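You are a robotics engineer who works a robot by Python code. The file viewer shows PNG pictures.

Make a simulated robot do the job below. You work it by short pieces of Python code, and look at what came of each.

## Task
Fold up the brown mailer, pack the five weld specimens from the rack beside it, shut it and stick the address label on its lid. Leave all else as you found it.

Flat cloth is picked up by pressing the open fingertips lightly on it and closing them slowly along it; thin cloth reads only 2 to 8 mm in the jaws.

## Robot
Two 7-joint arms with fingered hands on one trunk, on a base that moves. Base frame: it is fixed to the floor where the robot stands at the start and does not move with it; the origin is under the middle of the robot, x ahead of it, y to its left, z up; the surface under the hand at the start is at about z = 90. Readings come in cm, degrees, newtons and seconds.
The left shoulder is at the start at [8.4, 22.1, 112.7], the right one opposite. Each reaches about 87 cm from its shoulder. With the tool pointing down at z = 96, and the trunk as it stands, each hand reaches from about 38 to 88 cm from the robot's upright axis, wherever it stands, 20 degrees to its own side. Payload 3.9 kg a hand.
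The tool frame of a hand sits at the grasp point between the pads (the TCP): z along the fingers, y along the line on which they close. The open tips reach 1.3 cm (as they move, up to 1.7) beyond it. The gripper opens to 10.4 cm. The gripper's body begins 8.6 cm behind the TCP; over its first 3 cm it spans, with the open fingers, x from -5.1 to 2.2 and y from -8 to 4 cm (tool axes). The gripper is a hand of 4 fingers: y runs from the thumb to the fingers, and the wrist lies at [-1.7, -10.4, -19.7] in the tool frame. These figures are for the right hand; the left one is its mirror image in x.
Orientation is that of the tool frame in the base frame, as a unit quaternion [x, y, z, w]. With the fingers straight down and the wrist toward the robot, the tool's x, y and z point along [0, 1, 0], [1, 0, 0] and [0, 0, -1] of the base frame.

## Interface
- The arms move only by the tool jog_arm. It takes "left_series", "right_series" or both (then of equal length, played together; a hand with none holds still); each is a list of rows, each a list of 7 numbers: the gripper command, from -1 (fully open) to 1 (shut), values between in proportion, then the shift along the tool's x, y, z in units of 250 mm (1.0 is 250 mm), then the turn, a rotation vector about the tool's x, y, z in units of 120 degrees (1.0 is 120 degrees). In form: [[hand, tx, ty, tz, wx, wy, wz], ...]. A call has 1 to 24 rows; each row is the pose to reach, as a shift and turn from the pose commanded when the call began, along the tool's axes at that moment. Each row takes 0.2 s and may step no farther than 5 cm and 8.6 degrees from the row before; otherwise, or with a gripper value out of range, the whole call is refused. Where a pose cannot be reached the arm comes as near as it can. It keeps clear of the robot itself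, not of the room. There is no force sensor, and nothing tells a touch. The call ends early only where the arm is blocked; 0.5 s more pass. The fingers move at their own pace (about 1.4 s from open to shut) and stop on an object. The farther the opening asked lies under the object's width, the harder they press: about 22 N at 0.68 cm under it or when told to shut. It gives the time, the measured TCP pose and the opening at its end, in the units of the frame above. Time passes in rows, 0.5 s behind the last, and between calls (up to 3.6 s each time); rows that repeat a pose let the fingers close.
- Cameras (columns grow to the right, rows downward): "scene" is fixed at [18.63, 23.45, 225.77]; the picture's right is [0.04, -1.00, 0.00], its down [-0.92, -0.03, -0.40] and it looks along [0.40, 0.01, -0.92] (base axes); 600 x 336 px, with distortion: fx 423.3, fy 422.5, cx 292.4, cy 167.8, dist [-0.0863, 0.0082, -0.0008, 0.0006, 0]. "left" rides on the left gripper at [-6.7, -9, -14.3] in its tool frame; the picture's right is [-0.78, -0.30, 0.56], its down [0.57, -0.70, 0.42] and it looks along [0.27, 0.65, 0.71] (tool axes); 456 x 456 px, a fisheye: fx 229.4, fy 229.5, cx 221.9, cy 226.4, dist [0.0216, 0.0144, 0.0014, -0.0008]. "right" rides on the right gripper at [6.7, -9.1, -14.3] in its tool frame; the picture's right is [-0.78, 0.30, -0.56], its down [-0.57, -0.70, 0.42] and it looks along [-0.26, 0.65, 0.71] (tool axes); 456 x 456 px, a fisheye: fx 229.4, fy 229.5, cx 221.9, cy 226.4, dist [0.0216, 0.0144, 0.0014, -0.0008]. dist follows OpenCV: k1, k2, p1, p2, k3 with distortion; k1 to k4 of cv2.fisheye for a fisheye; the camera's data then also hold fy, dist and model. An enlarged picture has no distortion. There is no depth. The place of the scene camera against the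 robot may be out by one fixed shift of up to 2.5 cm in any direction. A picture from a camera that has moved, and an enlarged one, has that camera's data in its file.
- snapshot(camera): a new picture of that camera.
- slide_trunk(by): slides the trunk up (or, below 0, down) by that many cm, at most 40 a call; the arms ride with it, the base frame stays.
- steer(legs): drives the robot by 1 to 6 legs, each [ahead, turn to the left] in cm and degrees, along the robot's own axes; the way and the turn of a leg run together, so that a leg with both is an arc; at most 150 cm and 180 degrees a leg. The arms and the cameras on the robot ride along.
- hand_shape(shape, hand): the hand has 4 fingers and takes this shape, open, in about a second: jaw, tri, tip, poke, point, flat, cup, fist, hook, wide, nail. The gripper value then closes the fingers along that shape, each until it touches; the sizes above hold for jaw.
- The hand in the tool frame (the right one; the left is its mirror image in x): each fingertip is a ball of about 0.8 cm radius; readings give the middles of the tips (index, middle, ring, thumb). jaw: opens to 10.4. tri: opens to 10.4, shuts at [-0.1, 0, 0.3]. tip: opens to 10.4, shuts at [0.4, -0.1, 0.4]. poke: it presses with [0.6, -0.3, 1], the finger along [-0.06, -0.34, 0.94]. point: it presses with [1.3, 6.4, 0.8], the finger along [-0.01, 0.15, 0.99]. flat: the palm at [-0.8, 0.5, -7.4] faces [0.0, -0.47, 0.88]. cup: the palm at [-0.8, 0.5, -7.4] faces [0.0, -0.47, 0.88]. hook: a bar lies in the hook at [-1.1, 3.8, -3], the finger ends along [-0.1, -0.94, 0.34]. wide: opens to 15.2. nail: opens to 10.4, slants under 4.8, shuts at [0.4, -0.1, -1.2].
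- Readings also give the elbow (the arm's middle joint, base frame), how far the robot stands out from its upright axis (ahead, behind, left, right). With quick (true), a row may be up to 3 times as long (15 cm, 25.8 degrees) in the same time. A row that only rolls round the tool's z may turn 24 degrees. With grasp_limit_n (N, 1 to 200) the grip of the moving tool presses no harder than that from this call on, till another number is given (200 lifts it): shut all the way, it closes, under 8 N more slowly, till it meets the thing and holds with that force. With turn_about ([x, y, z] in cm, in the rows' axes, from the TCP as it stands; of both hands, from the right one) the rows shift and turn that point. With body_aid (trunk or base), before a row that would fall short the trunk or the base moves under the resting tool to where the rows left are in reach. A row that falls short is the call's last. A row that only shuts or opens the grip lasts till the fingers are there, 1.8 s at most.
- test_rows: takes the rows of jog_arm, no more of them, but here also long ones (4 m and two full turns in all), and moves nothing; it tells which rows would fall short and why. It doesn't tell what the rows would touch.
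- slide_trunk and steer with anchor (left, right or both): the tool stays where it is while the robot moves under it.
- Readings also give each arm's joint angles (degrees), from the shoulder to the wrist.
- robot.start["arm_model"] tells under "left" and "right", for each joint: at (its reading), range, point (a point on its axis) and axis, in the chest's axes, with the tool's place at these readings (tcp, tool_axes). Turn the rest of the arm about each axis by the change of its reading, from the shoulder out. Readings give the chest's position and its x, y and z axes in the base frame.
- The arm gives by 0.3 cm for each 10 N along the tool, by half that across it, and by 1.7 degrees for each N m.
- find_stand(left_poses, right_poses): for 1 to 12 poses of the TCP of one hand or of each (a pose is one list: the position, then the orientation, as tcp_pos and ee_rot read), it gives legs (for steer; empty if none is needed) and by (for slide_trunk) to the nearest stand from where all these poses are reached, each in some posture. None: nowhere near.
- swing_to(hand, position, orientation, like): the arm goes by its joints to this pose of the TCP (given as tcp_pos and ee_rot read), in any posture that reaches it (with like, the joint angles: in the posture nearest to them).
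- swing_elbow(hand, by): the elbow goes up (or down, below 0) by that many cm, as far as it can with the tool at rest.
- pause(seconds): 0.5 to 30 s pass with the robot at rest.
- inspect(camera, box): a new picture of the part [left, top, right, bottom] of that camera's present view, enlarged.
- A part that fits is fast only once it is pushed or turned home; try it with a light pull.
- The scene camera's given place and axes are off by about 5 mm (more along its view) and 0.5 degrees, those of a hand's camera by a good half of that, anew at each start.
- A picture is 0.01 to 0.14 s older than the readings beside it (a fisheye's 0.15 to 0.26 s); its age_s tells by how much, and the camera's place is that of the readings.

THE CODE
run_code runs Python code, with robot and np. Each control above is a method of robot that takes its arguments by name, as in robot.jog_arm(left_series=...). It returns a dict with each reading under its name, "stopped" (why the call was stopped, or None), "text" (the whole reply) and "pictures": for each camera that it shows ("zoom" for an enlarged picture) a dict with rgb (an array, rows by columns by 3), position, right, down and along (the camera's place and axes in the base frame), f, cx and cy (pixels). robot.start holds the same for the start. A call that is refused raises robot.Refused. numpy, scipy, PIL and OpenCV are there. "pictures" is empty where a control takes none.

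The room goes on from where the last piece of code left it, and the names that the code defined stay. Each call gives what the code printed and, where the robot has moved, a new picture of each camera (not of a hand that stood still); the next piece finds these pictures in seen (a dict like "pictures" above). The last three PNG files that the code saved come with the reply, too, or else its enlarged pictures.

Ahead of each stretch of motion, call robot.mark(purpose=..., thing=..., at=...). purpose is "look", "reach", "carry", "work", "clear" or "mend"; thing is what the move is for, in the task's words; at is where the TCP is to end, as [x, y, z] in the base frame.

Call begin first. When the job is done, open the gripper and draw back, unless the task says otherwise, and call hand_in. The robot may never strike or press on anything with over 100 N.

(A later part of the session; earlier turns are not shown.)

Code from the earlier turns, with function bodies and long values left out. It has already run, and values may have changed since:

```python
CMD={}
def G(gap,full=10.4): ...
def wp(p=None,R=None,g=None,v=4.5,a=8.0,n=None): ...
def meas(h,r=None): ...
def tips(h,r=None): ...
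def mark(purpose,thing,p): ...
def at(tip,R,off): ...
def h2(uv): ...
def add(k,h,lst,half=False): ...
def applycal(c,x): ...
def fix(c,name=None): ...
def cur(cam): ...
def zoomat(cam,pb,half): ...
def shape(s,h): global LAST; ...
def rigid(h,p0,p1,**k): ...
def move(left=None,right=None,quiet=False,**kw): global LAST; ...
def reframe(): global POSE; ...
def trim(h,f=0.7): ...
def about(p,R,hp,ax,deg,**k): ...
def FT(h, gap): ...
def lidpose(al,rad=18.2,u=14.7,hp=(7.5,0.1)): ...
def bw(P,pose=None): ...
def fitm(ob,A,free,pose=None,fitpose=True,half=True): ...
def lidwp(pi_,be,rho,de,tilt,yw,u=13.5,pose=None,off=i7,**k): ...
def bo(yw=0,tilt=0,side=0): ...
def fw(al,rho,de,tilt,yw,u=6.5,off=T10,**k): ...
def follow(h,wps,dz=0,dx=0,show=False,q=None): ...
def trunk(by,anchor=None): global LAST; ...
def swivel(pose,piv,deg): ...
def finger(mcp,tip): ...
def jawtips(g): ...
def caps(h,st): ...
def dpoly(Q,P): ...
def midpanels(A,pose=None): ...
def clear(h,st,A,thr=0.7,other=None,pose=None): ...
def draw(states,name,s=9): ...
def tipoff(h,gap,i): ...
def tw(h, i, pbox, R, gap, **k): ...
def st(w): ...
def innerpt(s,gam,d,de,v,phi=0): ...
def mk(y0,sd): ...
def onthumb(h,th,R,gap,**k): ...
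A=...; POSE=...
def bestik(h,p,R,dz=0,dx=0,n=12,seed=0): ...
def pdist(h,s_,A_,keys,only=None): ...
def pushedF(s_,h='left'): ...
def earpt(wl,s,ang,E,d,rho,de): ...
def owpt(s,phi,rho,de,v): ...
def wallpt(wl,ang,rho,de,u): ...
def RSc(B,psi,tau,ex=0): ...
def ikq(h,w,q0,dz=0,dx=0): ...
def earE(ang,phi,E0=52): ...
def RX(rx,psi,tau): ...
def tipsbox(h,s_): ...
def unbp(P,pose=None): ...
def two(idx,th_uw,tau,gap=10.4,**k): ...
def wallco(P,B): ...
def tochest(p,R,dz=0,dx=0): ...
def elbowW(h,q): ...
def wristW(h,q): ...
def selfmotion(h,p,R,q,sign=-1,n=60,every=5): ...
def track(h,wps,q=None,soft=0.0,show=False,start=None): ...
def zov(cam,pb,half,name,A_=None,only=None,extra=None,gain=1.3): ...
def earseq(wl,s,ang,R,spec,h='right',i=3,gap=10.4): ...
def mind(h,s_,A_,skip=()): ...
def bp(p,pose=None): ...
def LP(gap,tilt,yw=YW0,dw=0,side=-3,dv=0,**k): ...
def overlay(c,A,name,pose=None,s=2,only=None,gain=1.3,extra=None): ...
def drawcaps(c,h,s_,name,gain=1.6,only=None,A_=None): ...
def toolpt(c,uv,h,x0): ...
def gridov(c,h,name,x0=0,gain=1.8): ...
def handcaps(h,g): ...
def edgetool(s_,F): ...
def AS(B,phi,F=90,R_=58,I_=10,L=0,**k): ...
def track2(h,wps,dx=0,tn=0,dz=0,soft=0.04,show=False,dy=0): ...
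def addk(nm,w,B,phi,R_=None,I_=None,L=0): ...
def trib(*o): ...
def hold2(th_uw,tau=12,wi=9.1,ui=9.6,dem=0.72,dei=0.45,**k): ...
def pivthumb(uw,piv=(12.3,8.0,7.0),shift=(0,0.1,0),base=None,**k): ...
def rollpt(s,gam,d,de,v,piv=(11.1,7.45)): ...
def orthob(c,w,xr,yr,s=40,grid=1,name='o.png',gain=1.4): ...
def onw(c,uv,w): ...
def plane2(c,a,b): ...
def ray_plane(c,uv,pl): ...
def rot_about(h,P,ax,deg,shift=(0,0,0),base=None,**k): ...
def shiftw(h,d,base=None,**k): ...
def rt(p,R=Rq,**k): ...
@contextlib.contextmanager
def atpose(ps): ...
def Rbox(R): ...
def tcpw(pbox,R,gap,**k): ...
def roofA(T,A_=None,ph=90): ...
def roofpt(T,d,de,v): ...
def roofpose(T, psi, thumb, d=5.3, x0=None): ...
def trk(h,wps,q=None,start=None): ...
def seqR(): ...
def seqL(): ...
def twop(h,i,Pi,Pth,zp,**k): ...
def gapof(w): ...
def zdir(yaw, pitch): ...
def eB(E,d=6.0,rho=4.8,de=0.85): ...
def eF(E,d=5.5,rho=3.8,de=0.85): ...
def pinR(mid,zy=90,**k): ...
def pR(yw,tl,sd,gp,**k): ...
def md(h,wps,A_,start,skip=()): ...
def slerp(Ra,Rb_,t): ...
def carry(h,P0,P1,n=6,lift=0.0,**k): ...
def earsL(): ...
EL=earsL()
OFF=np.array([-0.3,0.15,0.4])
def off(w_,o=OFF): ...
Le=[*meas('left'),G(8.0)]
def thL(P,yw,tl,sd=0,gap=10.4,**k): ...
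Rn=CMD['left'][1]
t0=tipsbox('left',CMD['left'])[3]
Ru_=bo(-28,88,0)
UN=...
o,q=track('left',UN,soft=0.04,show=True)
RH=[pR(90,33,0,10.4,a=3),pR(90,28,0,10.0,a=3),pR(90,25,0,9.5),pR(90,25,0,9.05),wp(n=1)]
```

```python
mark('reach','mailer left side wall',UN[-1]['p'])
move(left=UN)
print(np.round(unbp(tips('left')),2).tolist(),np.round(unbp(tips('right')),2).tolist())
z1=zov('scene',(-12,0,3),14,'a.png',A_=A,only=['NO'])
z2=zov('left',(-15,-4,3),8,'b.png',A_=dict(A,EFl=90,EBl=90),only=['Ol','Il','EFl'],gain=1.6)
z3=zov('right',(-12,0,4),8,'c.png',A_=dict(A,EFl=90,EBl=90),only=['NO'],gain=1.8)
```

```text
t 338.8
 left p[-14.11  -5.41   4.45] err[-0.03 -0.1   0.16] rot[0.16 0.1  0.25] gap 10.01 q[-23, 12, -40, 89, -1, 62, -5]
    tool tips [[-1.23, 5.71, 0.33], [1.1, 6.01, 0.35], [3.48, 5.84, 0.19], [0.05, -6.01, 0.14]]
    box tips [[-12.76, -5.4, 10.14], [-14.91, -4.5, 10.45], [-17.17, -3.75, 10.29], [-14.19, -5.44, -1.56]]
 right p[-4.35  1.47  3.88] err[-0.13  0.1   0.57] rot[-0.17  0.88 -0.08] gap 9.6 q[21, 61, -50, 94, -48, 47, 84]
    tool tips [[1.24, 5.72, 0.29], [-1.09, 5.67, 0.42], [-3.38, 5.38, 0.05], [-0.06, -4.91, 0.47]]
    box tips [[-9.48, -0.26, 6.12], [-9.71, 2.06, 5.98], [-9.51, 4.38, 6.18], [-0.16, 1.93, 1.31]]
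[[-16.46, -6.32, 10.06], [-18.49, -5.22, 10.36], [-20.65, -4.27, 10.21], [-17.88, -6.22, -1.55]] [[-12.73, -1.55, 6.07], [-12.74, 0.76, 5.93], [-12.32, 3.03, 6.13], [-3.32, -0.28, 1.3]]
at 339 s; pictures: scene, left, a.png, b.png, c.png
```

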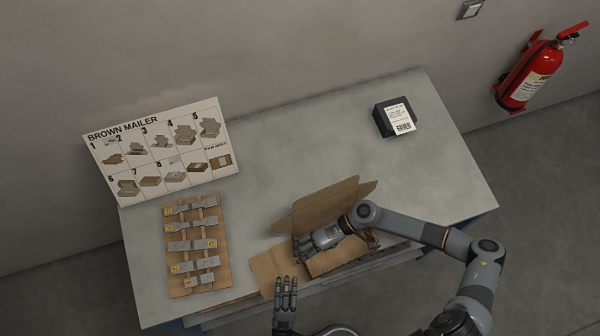

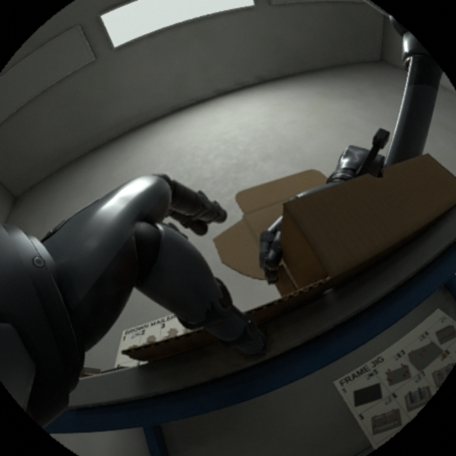

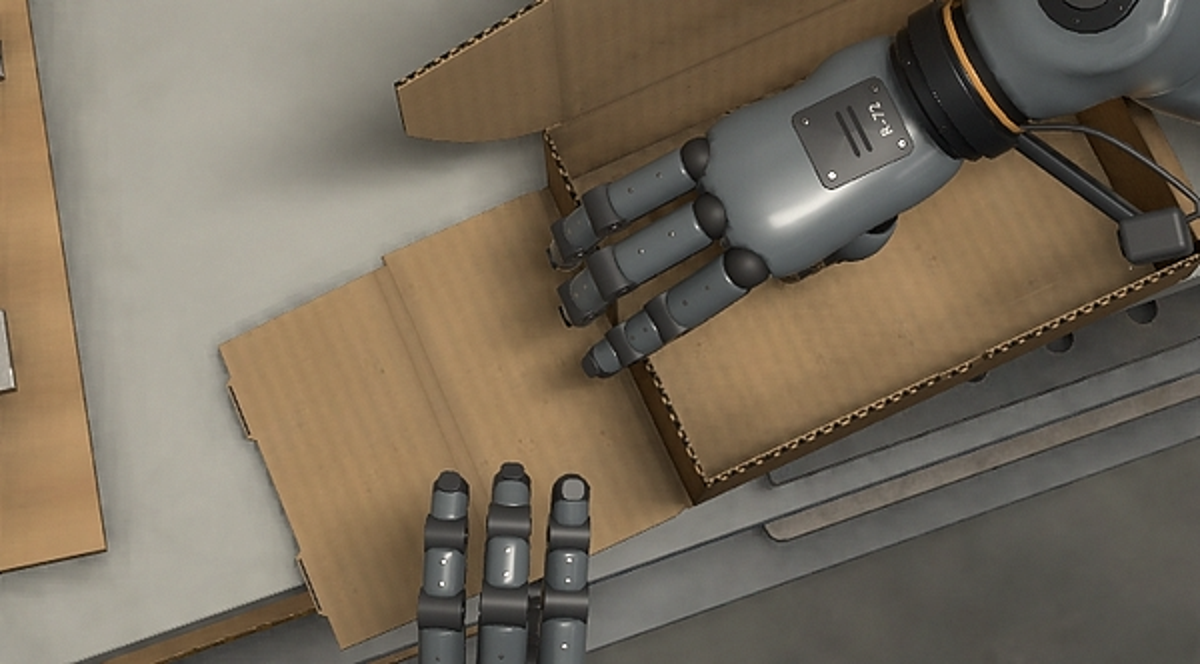

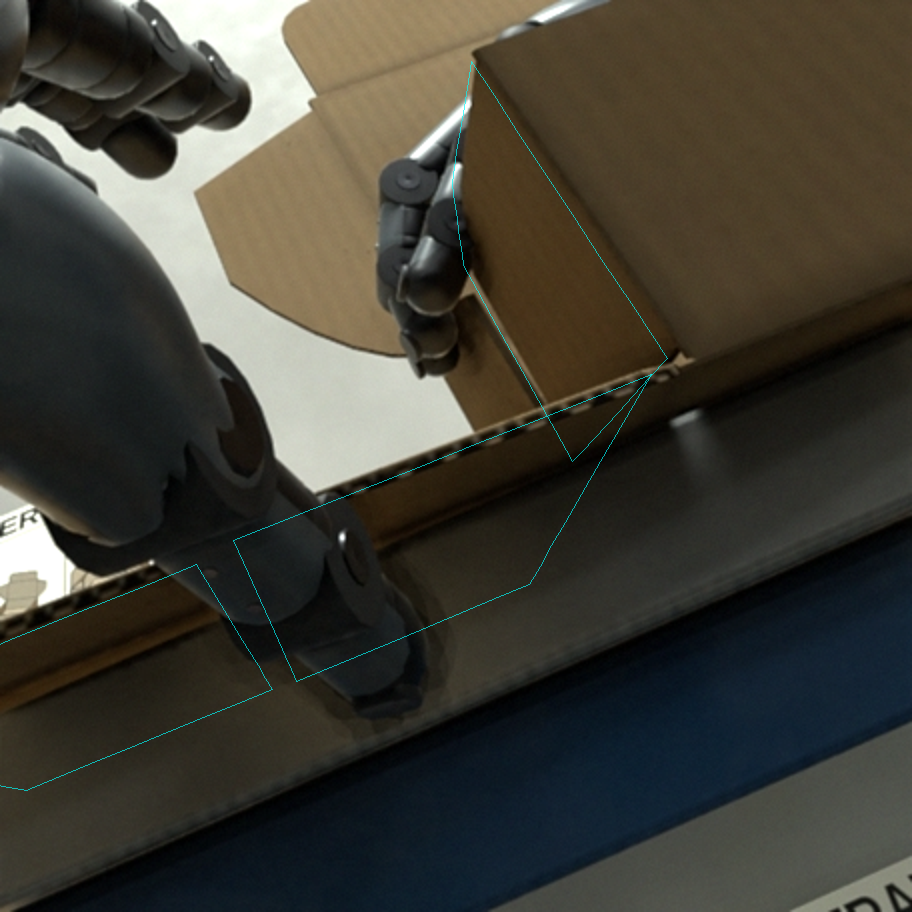

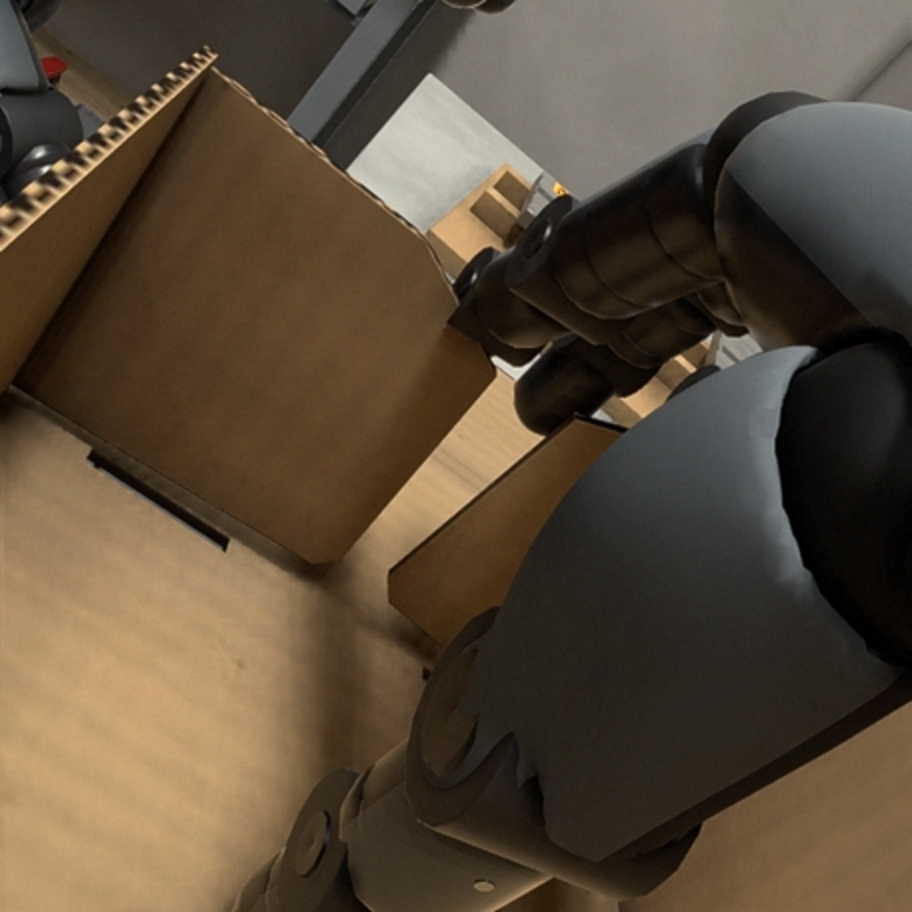

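```python
BZ=np.array([0,0,0.2])
UP=[thL(owpt(-1,ph,rho,de,v)+BZ,yw,tl,v=1.3) for ph,rho,de,v,yw,tl in ((0,6.1,1.1,-6.2,-28,88),(12,6.1,1.0,-6.2,-28,88),(24,6.05,0.9,-6.1,-29,88),(36,5.95,0.85,-5.7,-30,87),(48,5.85,0.85,-5.3,-32,86),(59,5.8,0.85,-5.0,-34,86))]
Rh=[meas('right')[0]-BZ,meas('right')[1],G(9.4)]
for w_,ph in zip(UP,(0,12,24,36,48,59)): print(ph,clear('left',off(w_,-BZ),dict(A,EFl=90,EBl=90,Ol=ph),0.5,other=Rh),'|',clear('right',Rh,dict(A,EFl=90,EBl=90,Ol=ph),1.2))
print(track2('left',UP))
mark('work','mailer left side wall',UP[-1]['p'])
move(left=UP)
print(np.round(unbp(tips('left')),2).tolist(),np.round(unbp(tips('right')),2).tolist())
A.update(EFl=89,EBl=89,Ol=59)
z1=zov('scene',(-10,0,5),14,'a.png',A_=A,only=['Ol','Il','base'])
z2=zov('left',(-13,-4,6),10,'b.png',A_=A,only=['Ol','Il','EFl'],gain=1.6)
z3=zov('right',(-12,0,5),9,'c.png',A_=A,only=['NO'],gain=1.8)
```

```text
0 thI/Ol:-0.0 thT/Ol:0.1 thM/Ol:0.1 thI/Rl:0.3 thT/Rl:0.3 thM/Rl:0.4 | ringM/EBl:-0.3 ringT/EBl:-0.3 idxT/EFl:-0.2 idxM/EFl:-0.2 midT/EBl:0.0 thT/base:0.1 midM/EBl:0.3 thT/table:0.3 midT/EFl:1.1
12 thI/Ol:0.1 thT/Ol:0.1 thM/Ol:0.2 thT/Rl:0.4 thI/Rl:0.4 thM/Rl:0.5 | ringM/EBl:-0.3 ringT/EBl:-0.3 idxT/EFl:-0.2 idxM/EFl:-0.2 midT/EBl:0.0 thT/base:0.1 midM/EBl:0.3 thT/table:0.3 midT/EFl:1.1
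24 thT/Ol:-0.0 thI/Ol:0.1 thM/Ol:0.2 thT/Rl:0.4 thI/Rl:0.4 thM/Rl:0.5 | ringM/EBl:-0.3 ringT/EBl:-0.3 idxT/EFl:-0.2 idxM/EFl:-0.2 midT/EBl:0.0 thT/base:0.1 midM/EBl:0.3 thT/table:0.3 midT/EFl:1.1
36 thT/Ol:-0.1 thI/Ol:0.1 thM/Ol:0.3 thI/Rl:0.3 thM/Rl:0.4 thT/Rl:0.5 | ringM/EBl:-0.3 ringT/EBl:-0.3 idxT/EFl:-0.2 idxM/EFl:-0.2 midT/EBl:0.0 thT/base:0.1 midM/EBl:0.3 thT/table:0.3 midT/EFl:1.1
48 thT/Ol:-0.1 thI/Ol:0.3 thM/Ol:0.4 | ringM/EBl:-0.3 ringT/EBl:-0.3 idxT/EFl:-0.2 idxM/EFl:-0.2 midT/EBl:0.0 thT/base:0.1 midM/EBl:0.3 thT/table:0.3 midT/EFl:1.1
59 thT/Ol:-0.1 | ringM/EBl:-0.3 ringT/EBl:-0.3 idxT/EFl:-0.2 idxM/EFl:-0.2 midT/EBl:0.0 thT/base:0.1 midM/EBl:0.3 thT/table:0.3 midT/EFl:1.1
[35, 36, 36, 37, 37, 38, 38, 38, 38, 39, 39]
t 341.3
 left p[-11.66  -3.76  10.82] err[ 0.13 -0.05 -0.05] rot[0.23 0.26 0.45] gap 9.63 q[-23, 15, -42, 102, -4, 48, 0]
    tool tips [[-1.23, 5.71, 0.33], [1.1, 6.01, 0.35], [3.48, 5.84, 0.19], [0.03, -5.86, 0.05]]
    box tips [[-10.21, -3.72, 16.49], [-12.25, -2.59, 16.8], [-14.43, -1.62, 16.65], [-11.89, -4.04, 4.97]]
 right p[-4.36  1.48  3.7 ] err[-0.14  0.11  0.39] rot[ 0.11 -0.08  0.2 ] gap 9.3 q[21, 61, -50, 95, -48, 46, 84]
    tool tips [[1.08, 4.97, 0.65], [-1.09, 5.46, 0.45], [-3.38, 5.38, 0.05], [0.01, -4.8, 0.38]]
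    box tips [[-9.01, -0.08, 5.2], [-9.58, 2.05, 5.59], [-9.57, 4.35, 5.93], [-0.18, 1.89, 1.33]]
[[-13.78, -4.9, 16.35], [-15.68, -3.59, 16.66], [-17.74, -2.43, 16.52], [-15.46, -5.06, 4.93]] [[-12.25, -1.42, 5.16], [-12.61, 0.73, 5.55], [-12.38, 3.0, 5.88], [-3.35, -0.32, 1.32]]
at 343 s; pictures: scene, right, left, a.png, b.png, c.png
```

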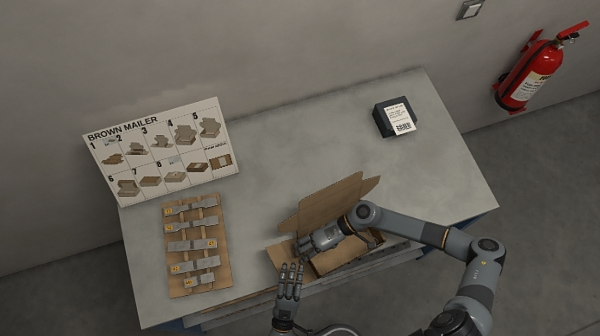

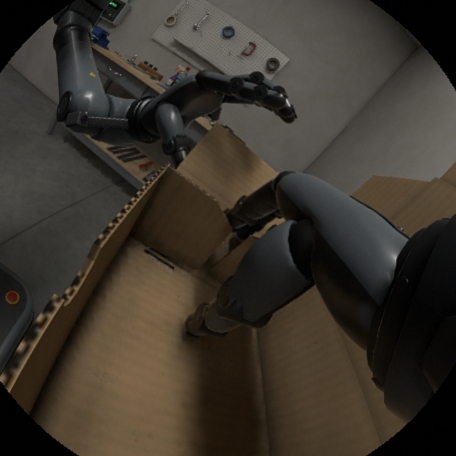

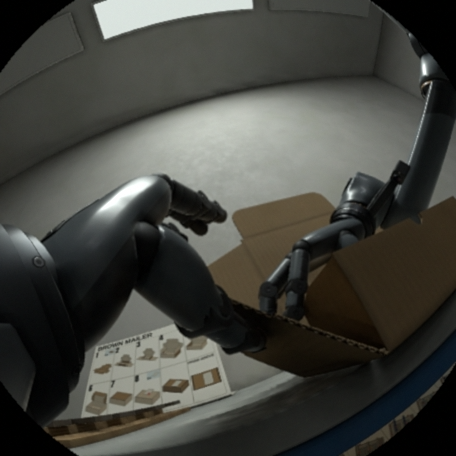

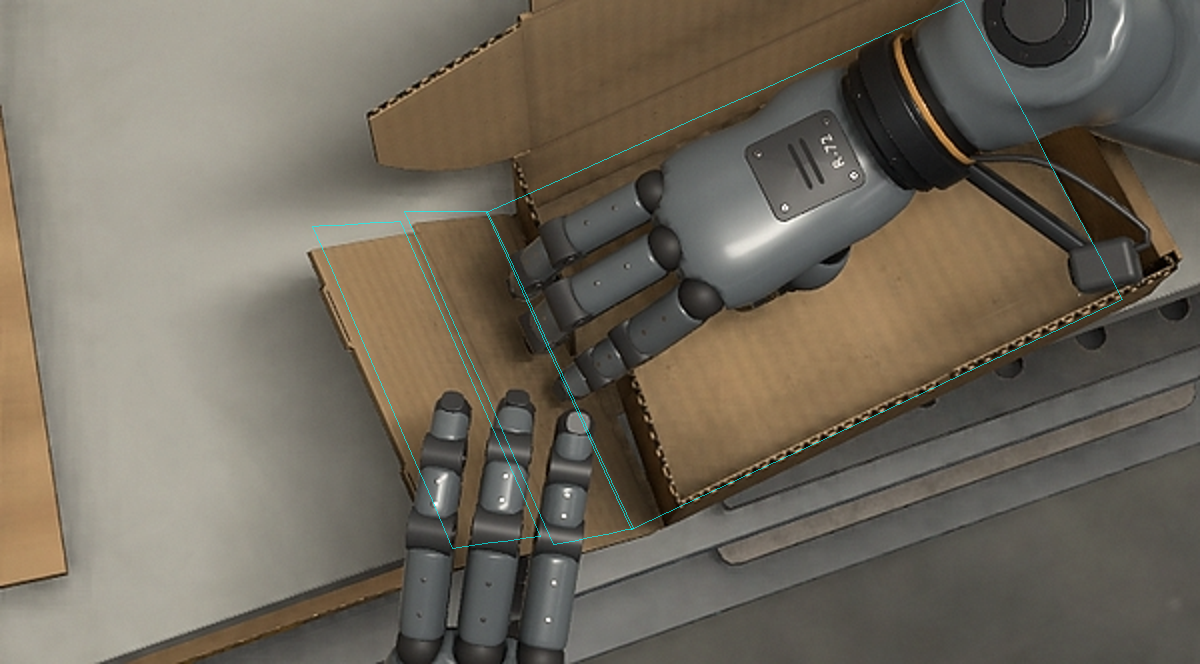

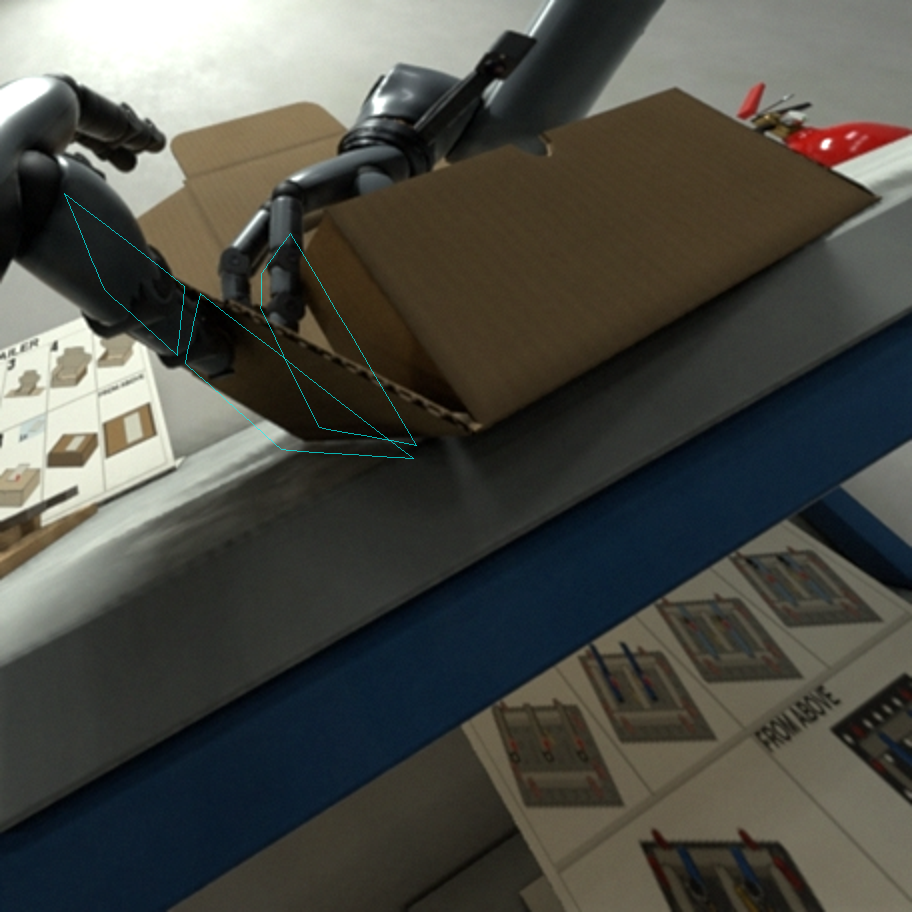

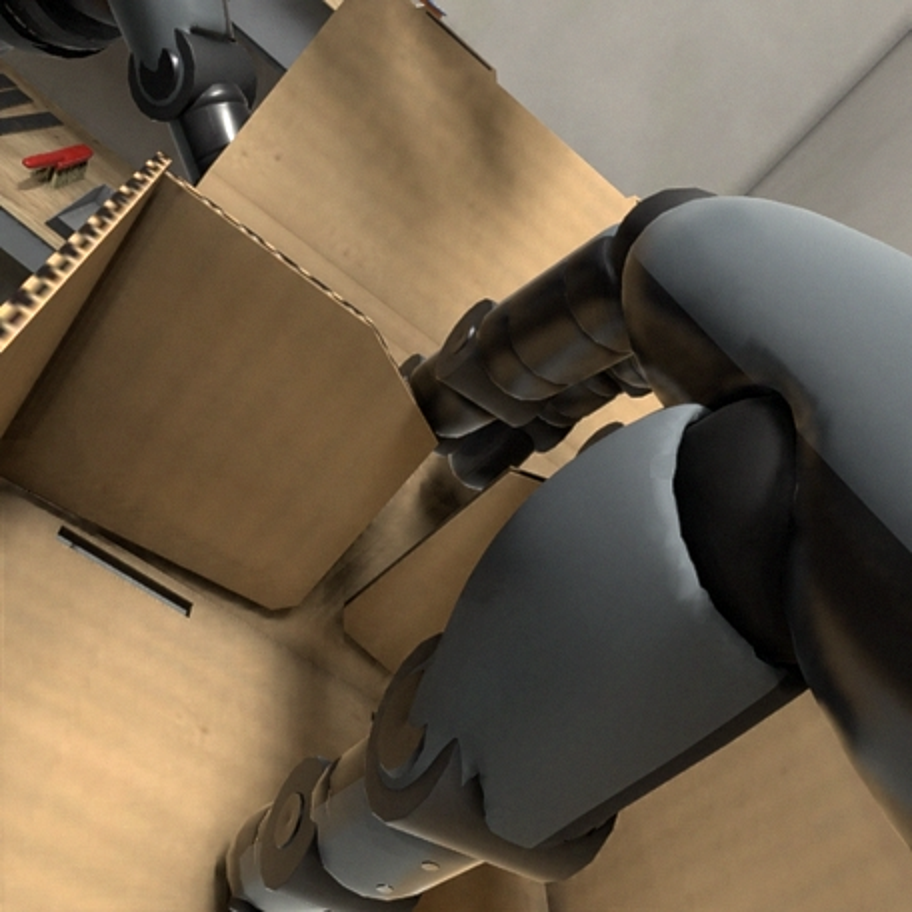

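```python
ob=[(z1,'Il',2,(307,252)),(z1,'Ol',2,(412,224)),(z1,'Ol',0,(664,526)),(z1,'F',6,(681,505)),(z1,'F',2,(1177,262)),(z1,'B',3,(515,157)),(z2,'Ol',0,(478,430)),(z2,'F',6,(329,210)),(z2,'F',2,(676,88)),(z2,'F',1,(878,200)),(z3,'slotl-1',None,(125,571)),(z3,'F',6,(160,158)),(z3,'EFl',1,(283,610)),(z3,'EFl',2,(437,440)),(z3,'EBl',2,(513,469)),(z3,'EBl',1,(344,615)),(z3,'Il',2,(632,197))]
ps,A5=fitm(ob,dict(A,Ol=50,EFl=83,EBl=83),['F','B','Ol','EFl','EBl'])
ps5,A6=fitm(ob,dict(A5),['F','B','Ol','EFl','EBl'],pose=list(ps)+[0,-0.5])
POSE[:]=ps; A.update(A5)
print(np.round(unbp(tips('left')),2).tolist(),np.round(unbp(tips('right')),2).tolist())
print(np.round(tipsbox('left',CMD['left']),2).tolist(),np.round(tipsbox('right',CMD['right']),2).tolist())
zov('left',(-11,0,0.5),5,'a.png',A_=A,only=['NO'],gain=2.6)
zov('right',(-2.5,-0.3,0.8),3,'b.png',A_=A,only=['NO'],gain=2.2)
```

```text
pose [4.49 2.27 7.98] {'F': 87.5, 'B': 81.7, 'Ol': 47.5, 'EFl': 95.5, 'EBl': 95.4} res [1.28 0.78 0.6  0.54 0.58 0.1  0.08 0.21 0.26 0.21 0.91 0.48 0.41 0.4  0.19 0.41 3.39]
pose [4.68 2.45 6.97 6.32 0.08] {'F': 92.3, 'B': 82.8, 'Ol': 45.4, 'EFl': 92.2, 'EBl': 99.0} res [1.83 0.69 0.44 0.4  0.49 0.43 0.33 0.41 0.03 0.15 0.76 0.17 0.14 0.28 0.42 0.2  2.79]
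[[-15.27, -3.86, 16.35], [-17.11, -2.47, 16.66], [-19.12, -1.21, 16.52], [-16.96, -3.94, 4.93]] [[-13.59, -0.44, 5.16], [-13.86, 1.72, 5.55], [-13.53, 3.98, 5.88], [-4.65, 0.27, 1.32]]
[[-15.38, -3.68, 16.69], [-17.2, -2.31, 16.68], [-19.36, -1.23, 16.71], [-17.01, -3.88, 4.83]] [[-13.68, -0.6, 5.16], [-13.59, 1.62, 5.14], [-13.31, 3.92, 5.52], [-3.96, 0.11, 0.92]]
at 346 s; pictures: a.png, b.png
```

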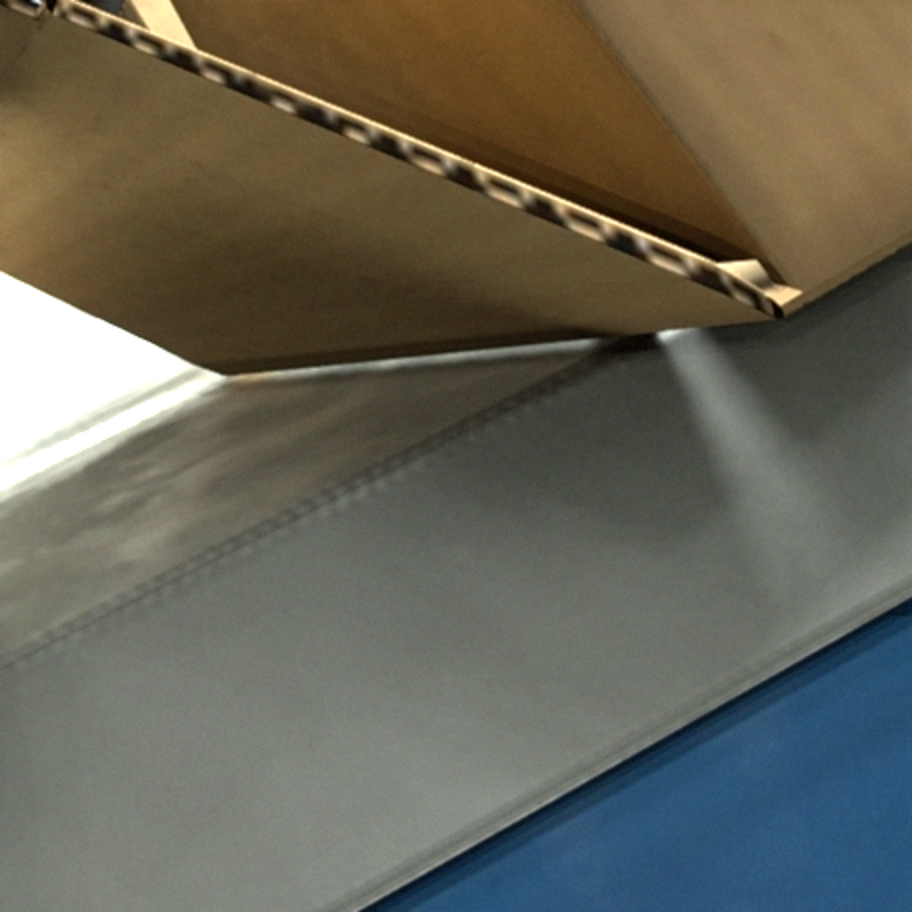

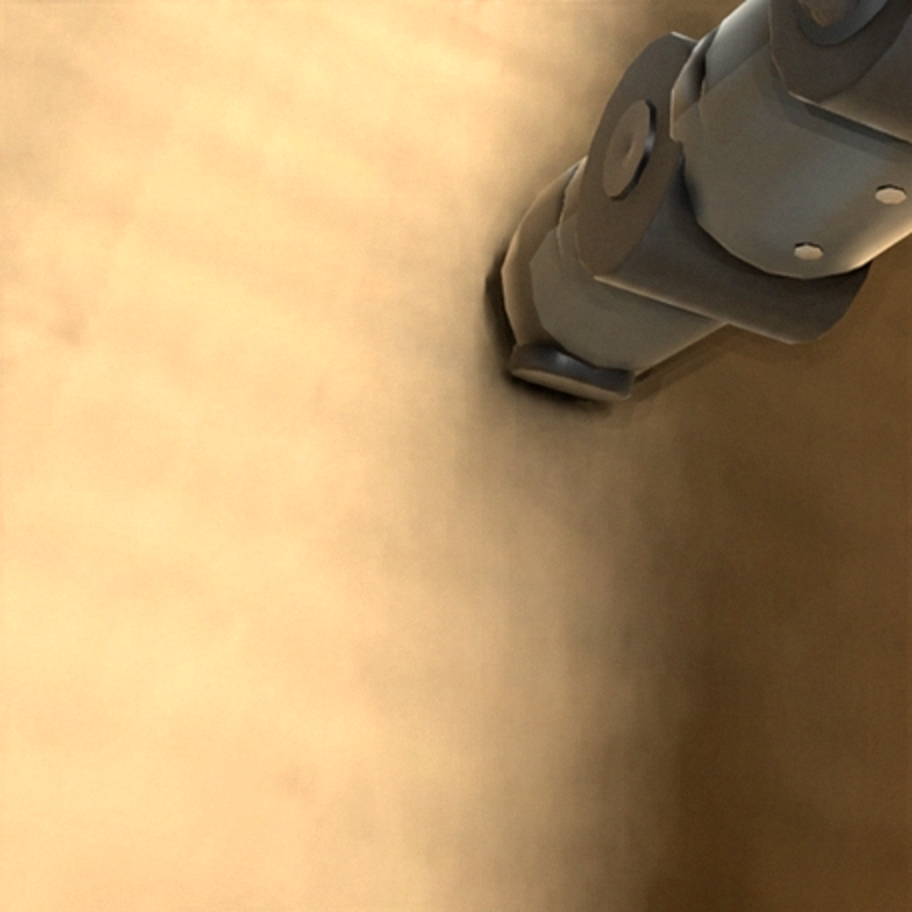

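```python
ob=[(z1,'Il',2,(307,252)),(z1,'Ol',2,(412,224)),(z1,'Ol',0,(662,527)),(z1,'F',6,(681,505)),(z1,'F',2,(1177,262)),(z1,'B',3,(515,157)),(z2,'Ol',0,(478,430)),(z2,'F',6,(329,210)),(z2,'F',2,(676,88)),(z2,'F',1,(878,200)),(z3,'slotl-1',None,(125,571)),(z3,'F',6,(160,158)),(z3,'EFl',1,(283,610)),(z3,'EFl',2,(437,440)),(z3,'EBl',2,(513,469)),(z3,'EBl',1,(344,615))]
ps,A5=fitm(ob,dict(A,Ol=50,EFl=83,EBl=83,B=86,F=85),['F','B','Ol','EFl','EBl'],pose=[4.3,2.5,6.5])
POSE[:]=ps; A.update(A5)
overlay(z1,A,'a.png',only=['base','Ol','Il','F','EFl','EBl','slotl1','slotl-1']); overlay(z2,A,'b.png',only=['base','Ol','Il','F','EFl'],gain=1.6); overlay(z3,A,'c.png',only=['Ol','Il','EFl','EBl','slotl-1'],gain=1.8)
print(np.round(unbp(tips('left')),2).tolist(),np.round(unbp(tips('right')),2).tolist())
```

```text
pose [4.54 2.44 6.6 ] {'F': 85.9, 'B': 84.2, 'Ol': 50.4, 'EFl': 95.7, 'EBl': 90.5} res [0.12 0.21 0.37 0.33 0.4  0.24 0.42 0.44 0.06 0.15 0.74 0.42 0.1  0.13 0.04 0.29]
[[-15.23, -4.39, 16.35], [-17.11, -3.04, 16.66], [-19.15, -1.84, 16.52], [-16.92, -4.52, 4.93]] [[-13.63, -0.94, 5.16], [-13.96, 1.22, 5.55], [-13.68, 3.49, 5.88], [-4.72, -0.01, 1.32]]
at 346 s; pictures: a.png, b.png, c.png
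```

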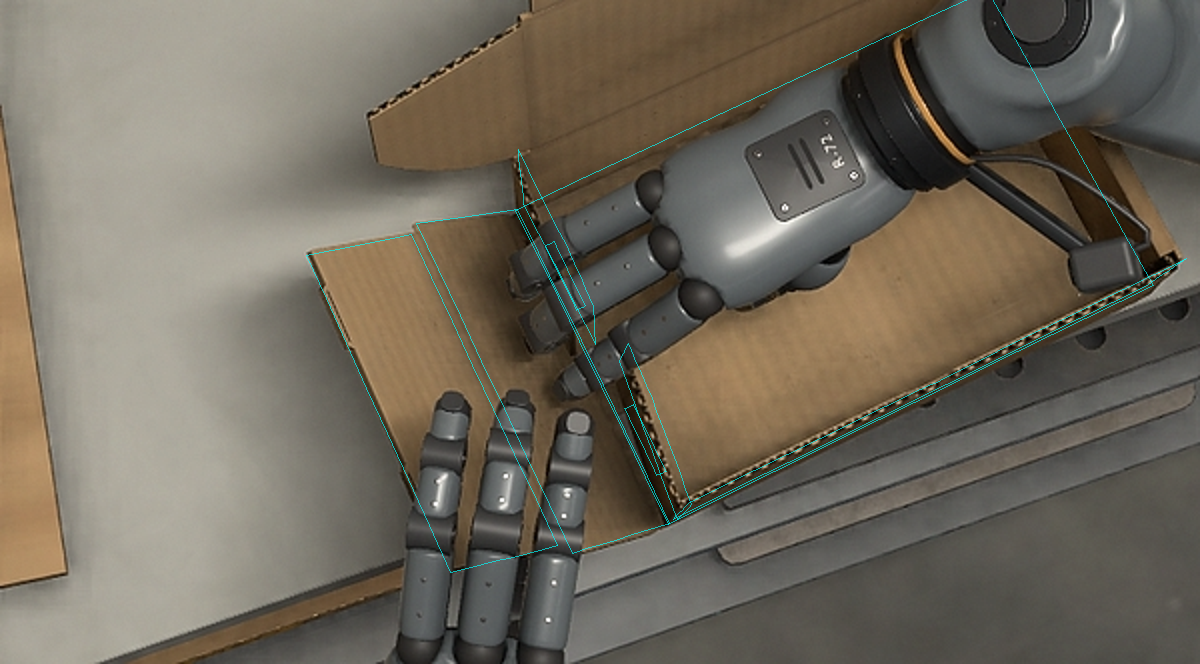

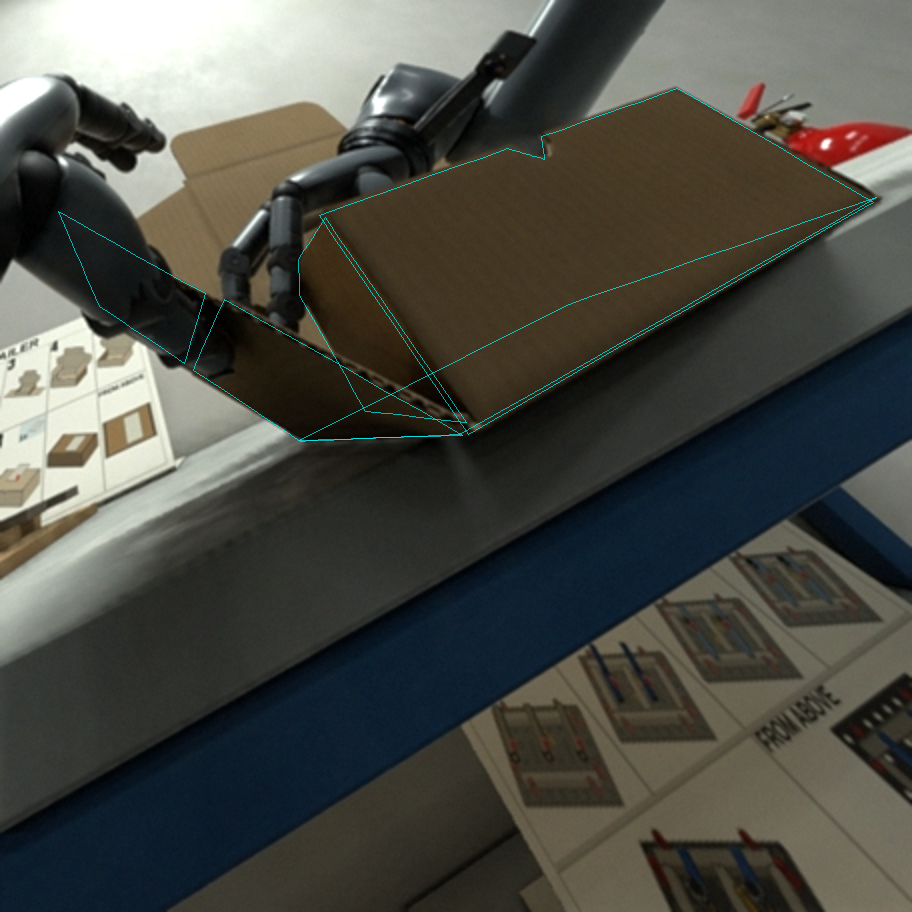

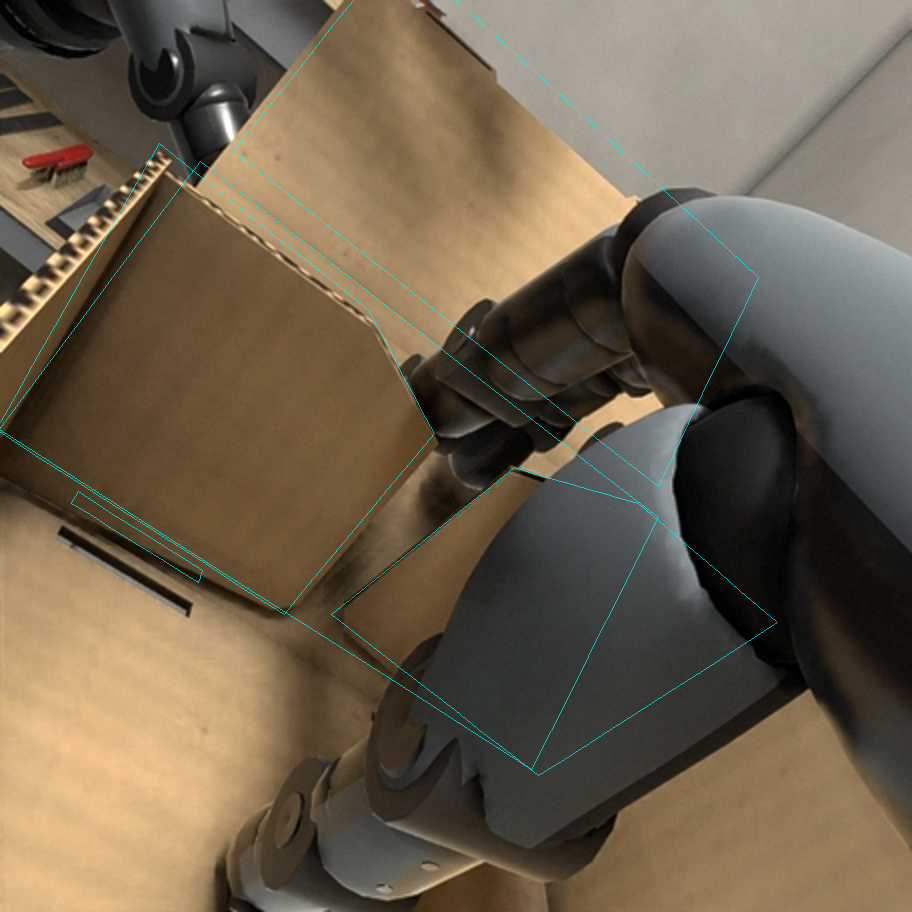

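```python
za=zov('scene',(-11.5,0,5),8,'a.png',A_=dict(A,EFl=90,EBl=90,F=85.5,B=86),only=['EFl','EBl'],gain=1.6)
zb=zov('right',(-11.5,0,1.5),4,'b.png',A_=None,only=['NO'],gain=2.0)
zc=zov('left',(-12.3,-1,4.5),4,'c.png',A_=dict(A,EFl=90,EBl=90,F=85.5,B=86),only=['EFl'],gain=2.6)
```

```text
at 350 s; pictures: a.png, b.png, c.png
```

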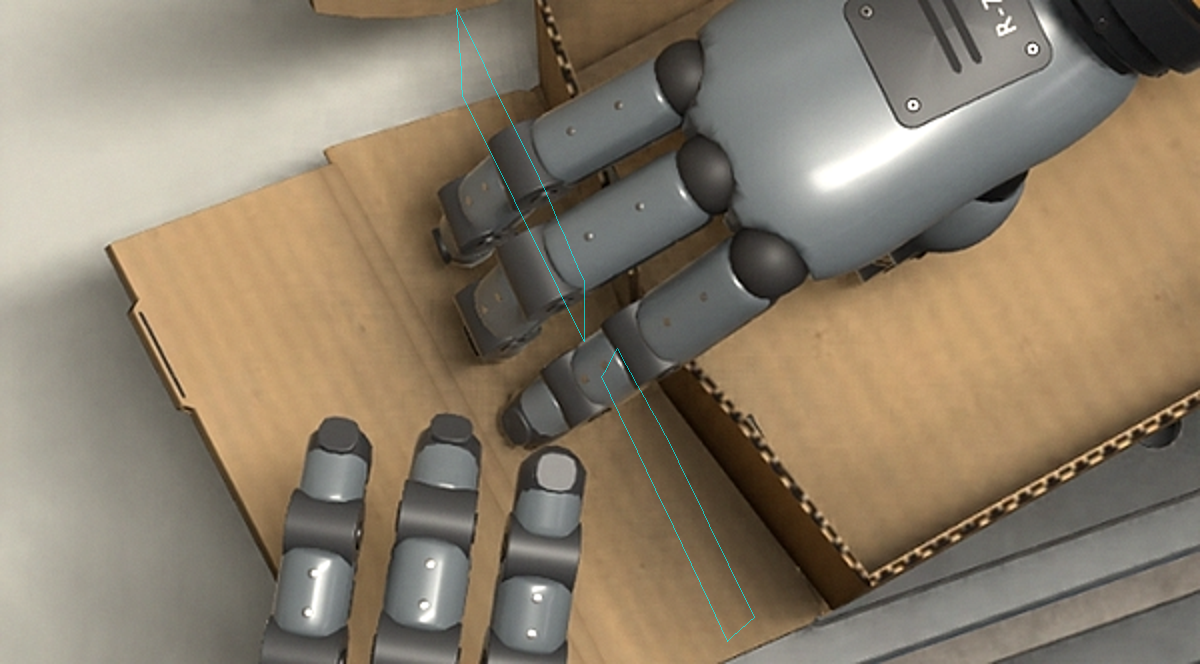

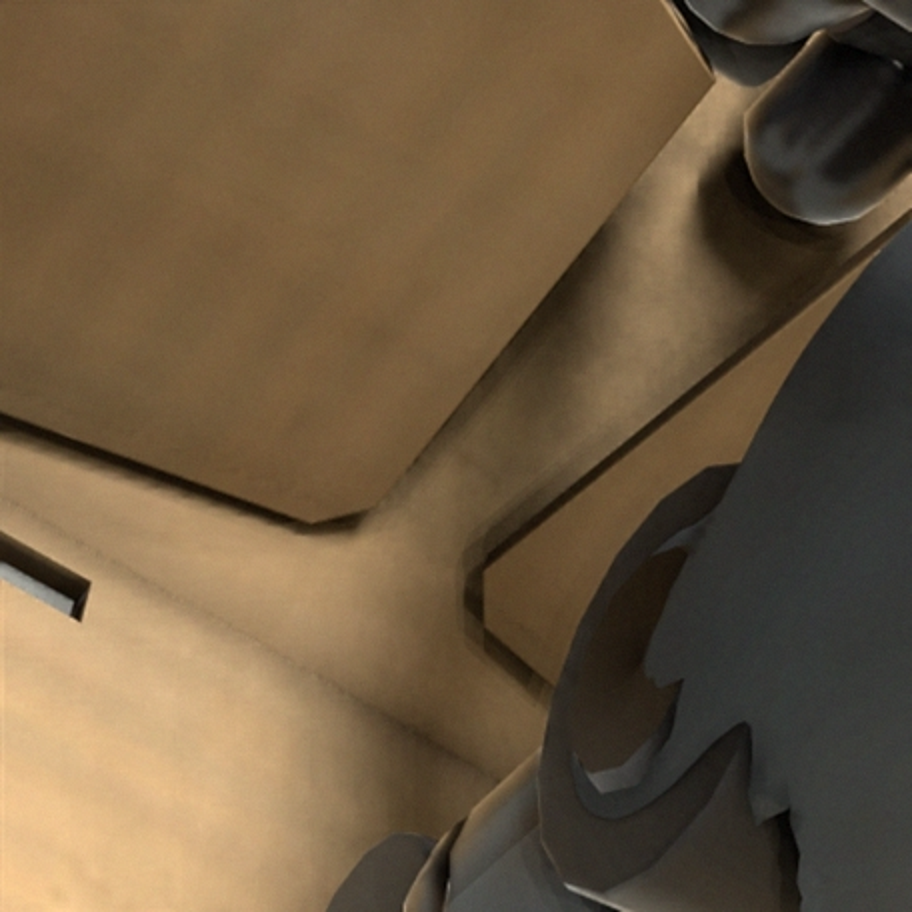

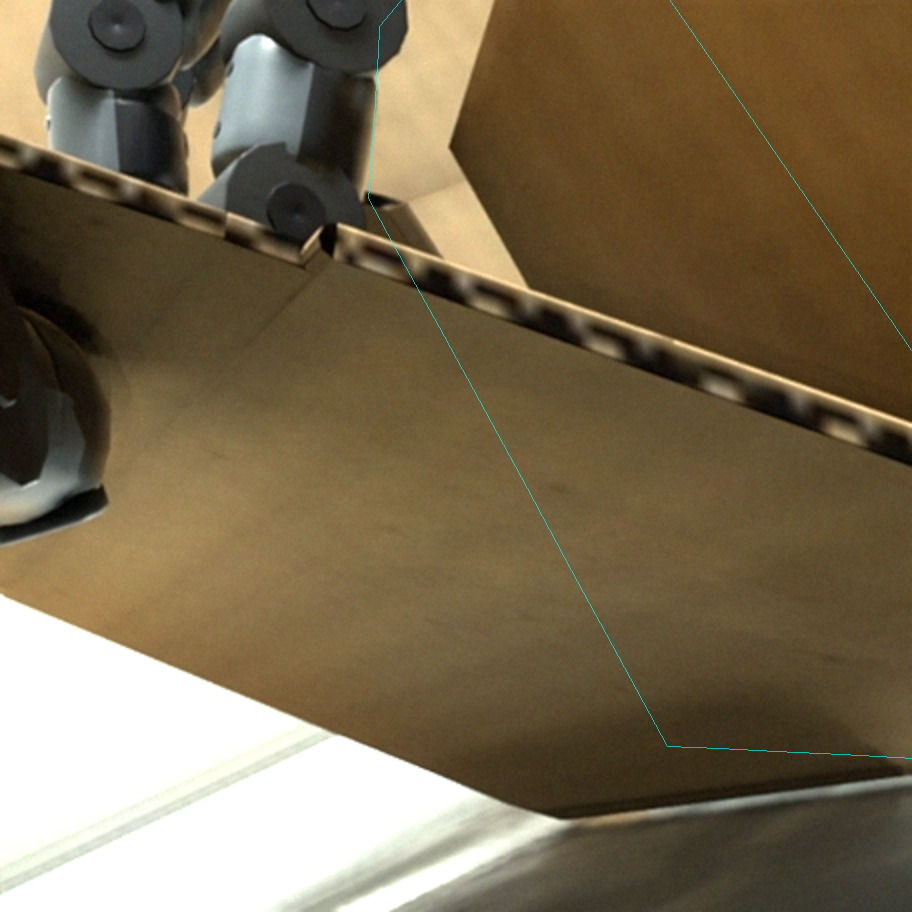

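```python
ob=[(za,'Il',2,(108,247)),(za,'Ol',2,(326,149)),(za,'Ol',0,(826,612)),(za,'F',6,(875,585)),(za,'Ol',3,(540,88)),(zb,'EFl',2,(714,78)),(zc,'EFl',2,(450,148)),(zc,'Ol',1,(335,225)),(zc,'Ol',3,(565,820)),(za,'EBl',2,(628,272))]
ps,A5=fitm(ob,dict(A,Ol=40,EFl=80,EBl=80,B=86,F=85),['F','Ol','EFl','EBl'],pose=[6.3,2.5,7])
POSE[:]=ps; A.update(A5)
z1=zov('scene',(-6,0,3),15,'a.png',A_=A,only=['base','Ol','Il','F','EFl','EBl'])
print(np.round(unbp(tips('left')),2).tolist(),np.round(unbp(tips('right')),2).tolist())
```

```text
pose [6.9  2.91 9.45] {'F': 85.3, 'Ol': 38.8, 'EFl': 79.5, 'EBl': 79.2} res [0.1  0.04 0.08 0.31 0.27 0.34 0.24 0.24 0.28 0.09]
[[-17.82, -3.7, 16.35], [-19.63, -2.26, 16.66], [-21.61, -0.96, 16.52], [-19.52, -3.74, 4.93]] [[-16.05, -0.33, 5.16], [-16.27, 1.84, 5.55], [-15.88, 4.09, 5.88], [-7.1, 0.15, 1.32]]
at 352 s; pictures: a.png
```

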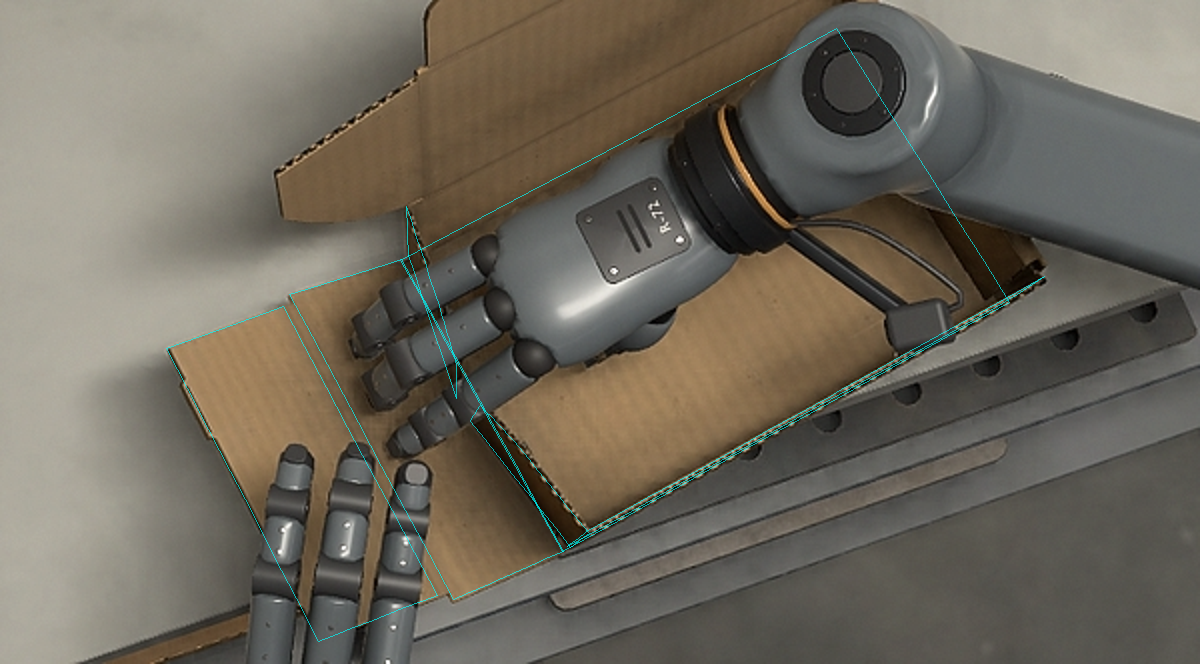

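```python
PINL=np.array([-2.8,-0.45,0.35])
RP_=[tw('right',3,(-4.6,-0.2,1.45),bo(90,24.5,0),9.9),tw('right',3,PINL+[0,0,1.0],bo(90,24,0),10.4),wp(n=1),pR(90,24,0,10.4,v=0.5)]
for w_ in RP_[:2]+RP_[3:]: print(np.round(tipsbox('right',st(w_)),1).tolist(),clear('right',st(w_),A,0.4))
mark('mend','mailer base (pin it firmly)',RP_[-1]['p'])
move(right=RP_)
print(np.round(unbp(tips('right')),2).tolist())
z1=zov('scene',(-6,0,3),15,'a.png',A_=A,only=['base','Ol','Il','F','EFl','EBl'])
zov('right',(-2.8,-0.3,0.8),3,'b.png',A_=A,only=['NO'],gain=2.2)
```

```text
[[-15.1, -1.4, 5.9], [-15.1, 0.9, 5.9], [-14.9, 3.2, 6.3], [-4.6, -0.2, 1.4]] 
[[-13.8, -1.6, 5.9], [-13.8, 0.6, 5.9], [-13.6, 3.0, 6.3], [-2.8, -0.5, 1.3]] idxT/EFl:-0.3 idxM/EFl:-0.2 ringT/EBl:-0.0 midT/EBl:0.0 ringM/EBl:0.0 thT/base:0.3
[[-13.8, -1.6, 4.9], [-13.8, 0.6, 4.9], [-13.6, 3.0, 5.3], [-2.8, -0.5, 0.3]] idxM/EFl:-0.8 thT/base:-0.7 idxT/EFl:-0.7 ringM/EBl:-0.6 thT/table:-0.5 midM/EBl:-0.3 ringT/EBl:-0.3 midT/EBl:-0.3
t 353.8
 left p[-11.66  -3.76  10.8 ] err[ 0.14 -0.06 -0.07] rot[0.33 0.21 0.56] gap 9.23 q[-23, 15, -42, 102, -4, 48, 0]
    tool tips [[-1.23, 5.71, 0.33], [1.1, 6.01, 0.35], [3.48, 5.84, 0.19], [-0.11, -5.71, 0.14]]
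    box tips [[-10.21, -3.73, 16.47], [-12.24, -2.6, 16.78], [-14.43, -1.64, 16.64], [-11.7, -4.01, 5.09]]
 right p[-1.35  1.04  3.47] err[-0.17 -0.07  0.59] rot[ 0.01 -0.55 -0.04] gap 9.69 q[21, 63, -50, 93, -47, 52, 81]
    tool tips [[1.23, 5.89, 0.11], [-1.18, 5.98, 0.37], [-3.43, 6.04, 0.0], [-0.15, -6.15, -0.03]]
    box tips [[-6.52, -1.07, 5.72], [-7.1, 1.28, 5.51], [-7.37, 3.52, 5.87], [4.21, 2.1, 1.05]]
[[-13.78, -1.71, 5.67], [-13.96, 0.68, 5.46], [-13.87, 2.92, 5.82], [-2.77, -0.35, 1.04]]
at 355 s; pictures: scene, right, a.png, b.png
```

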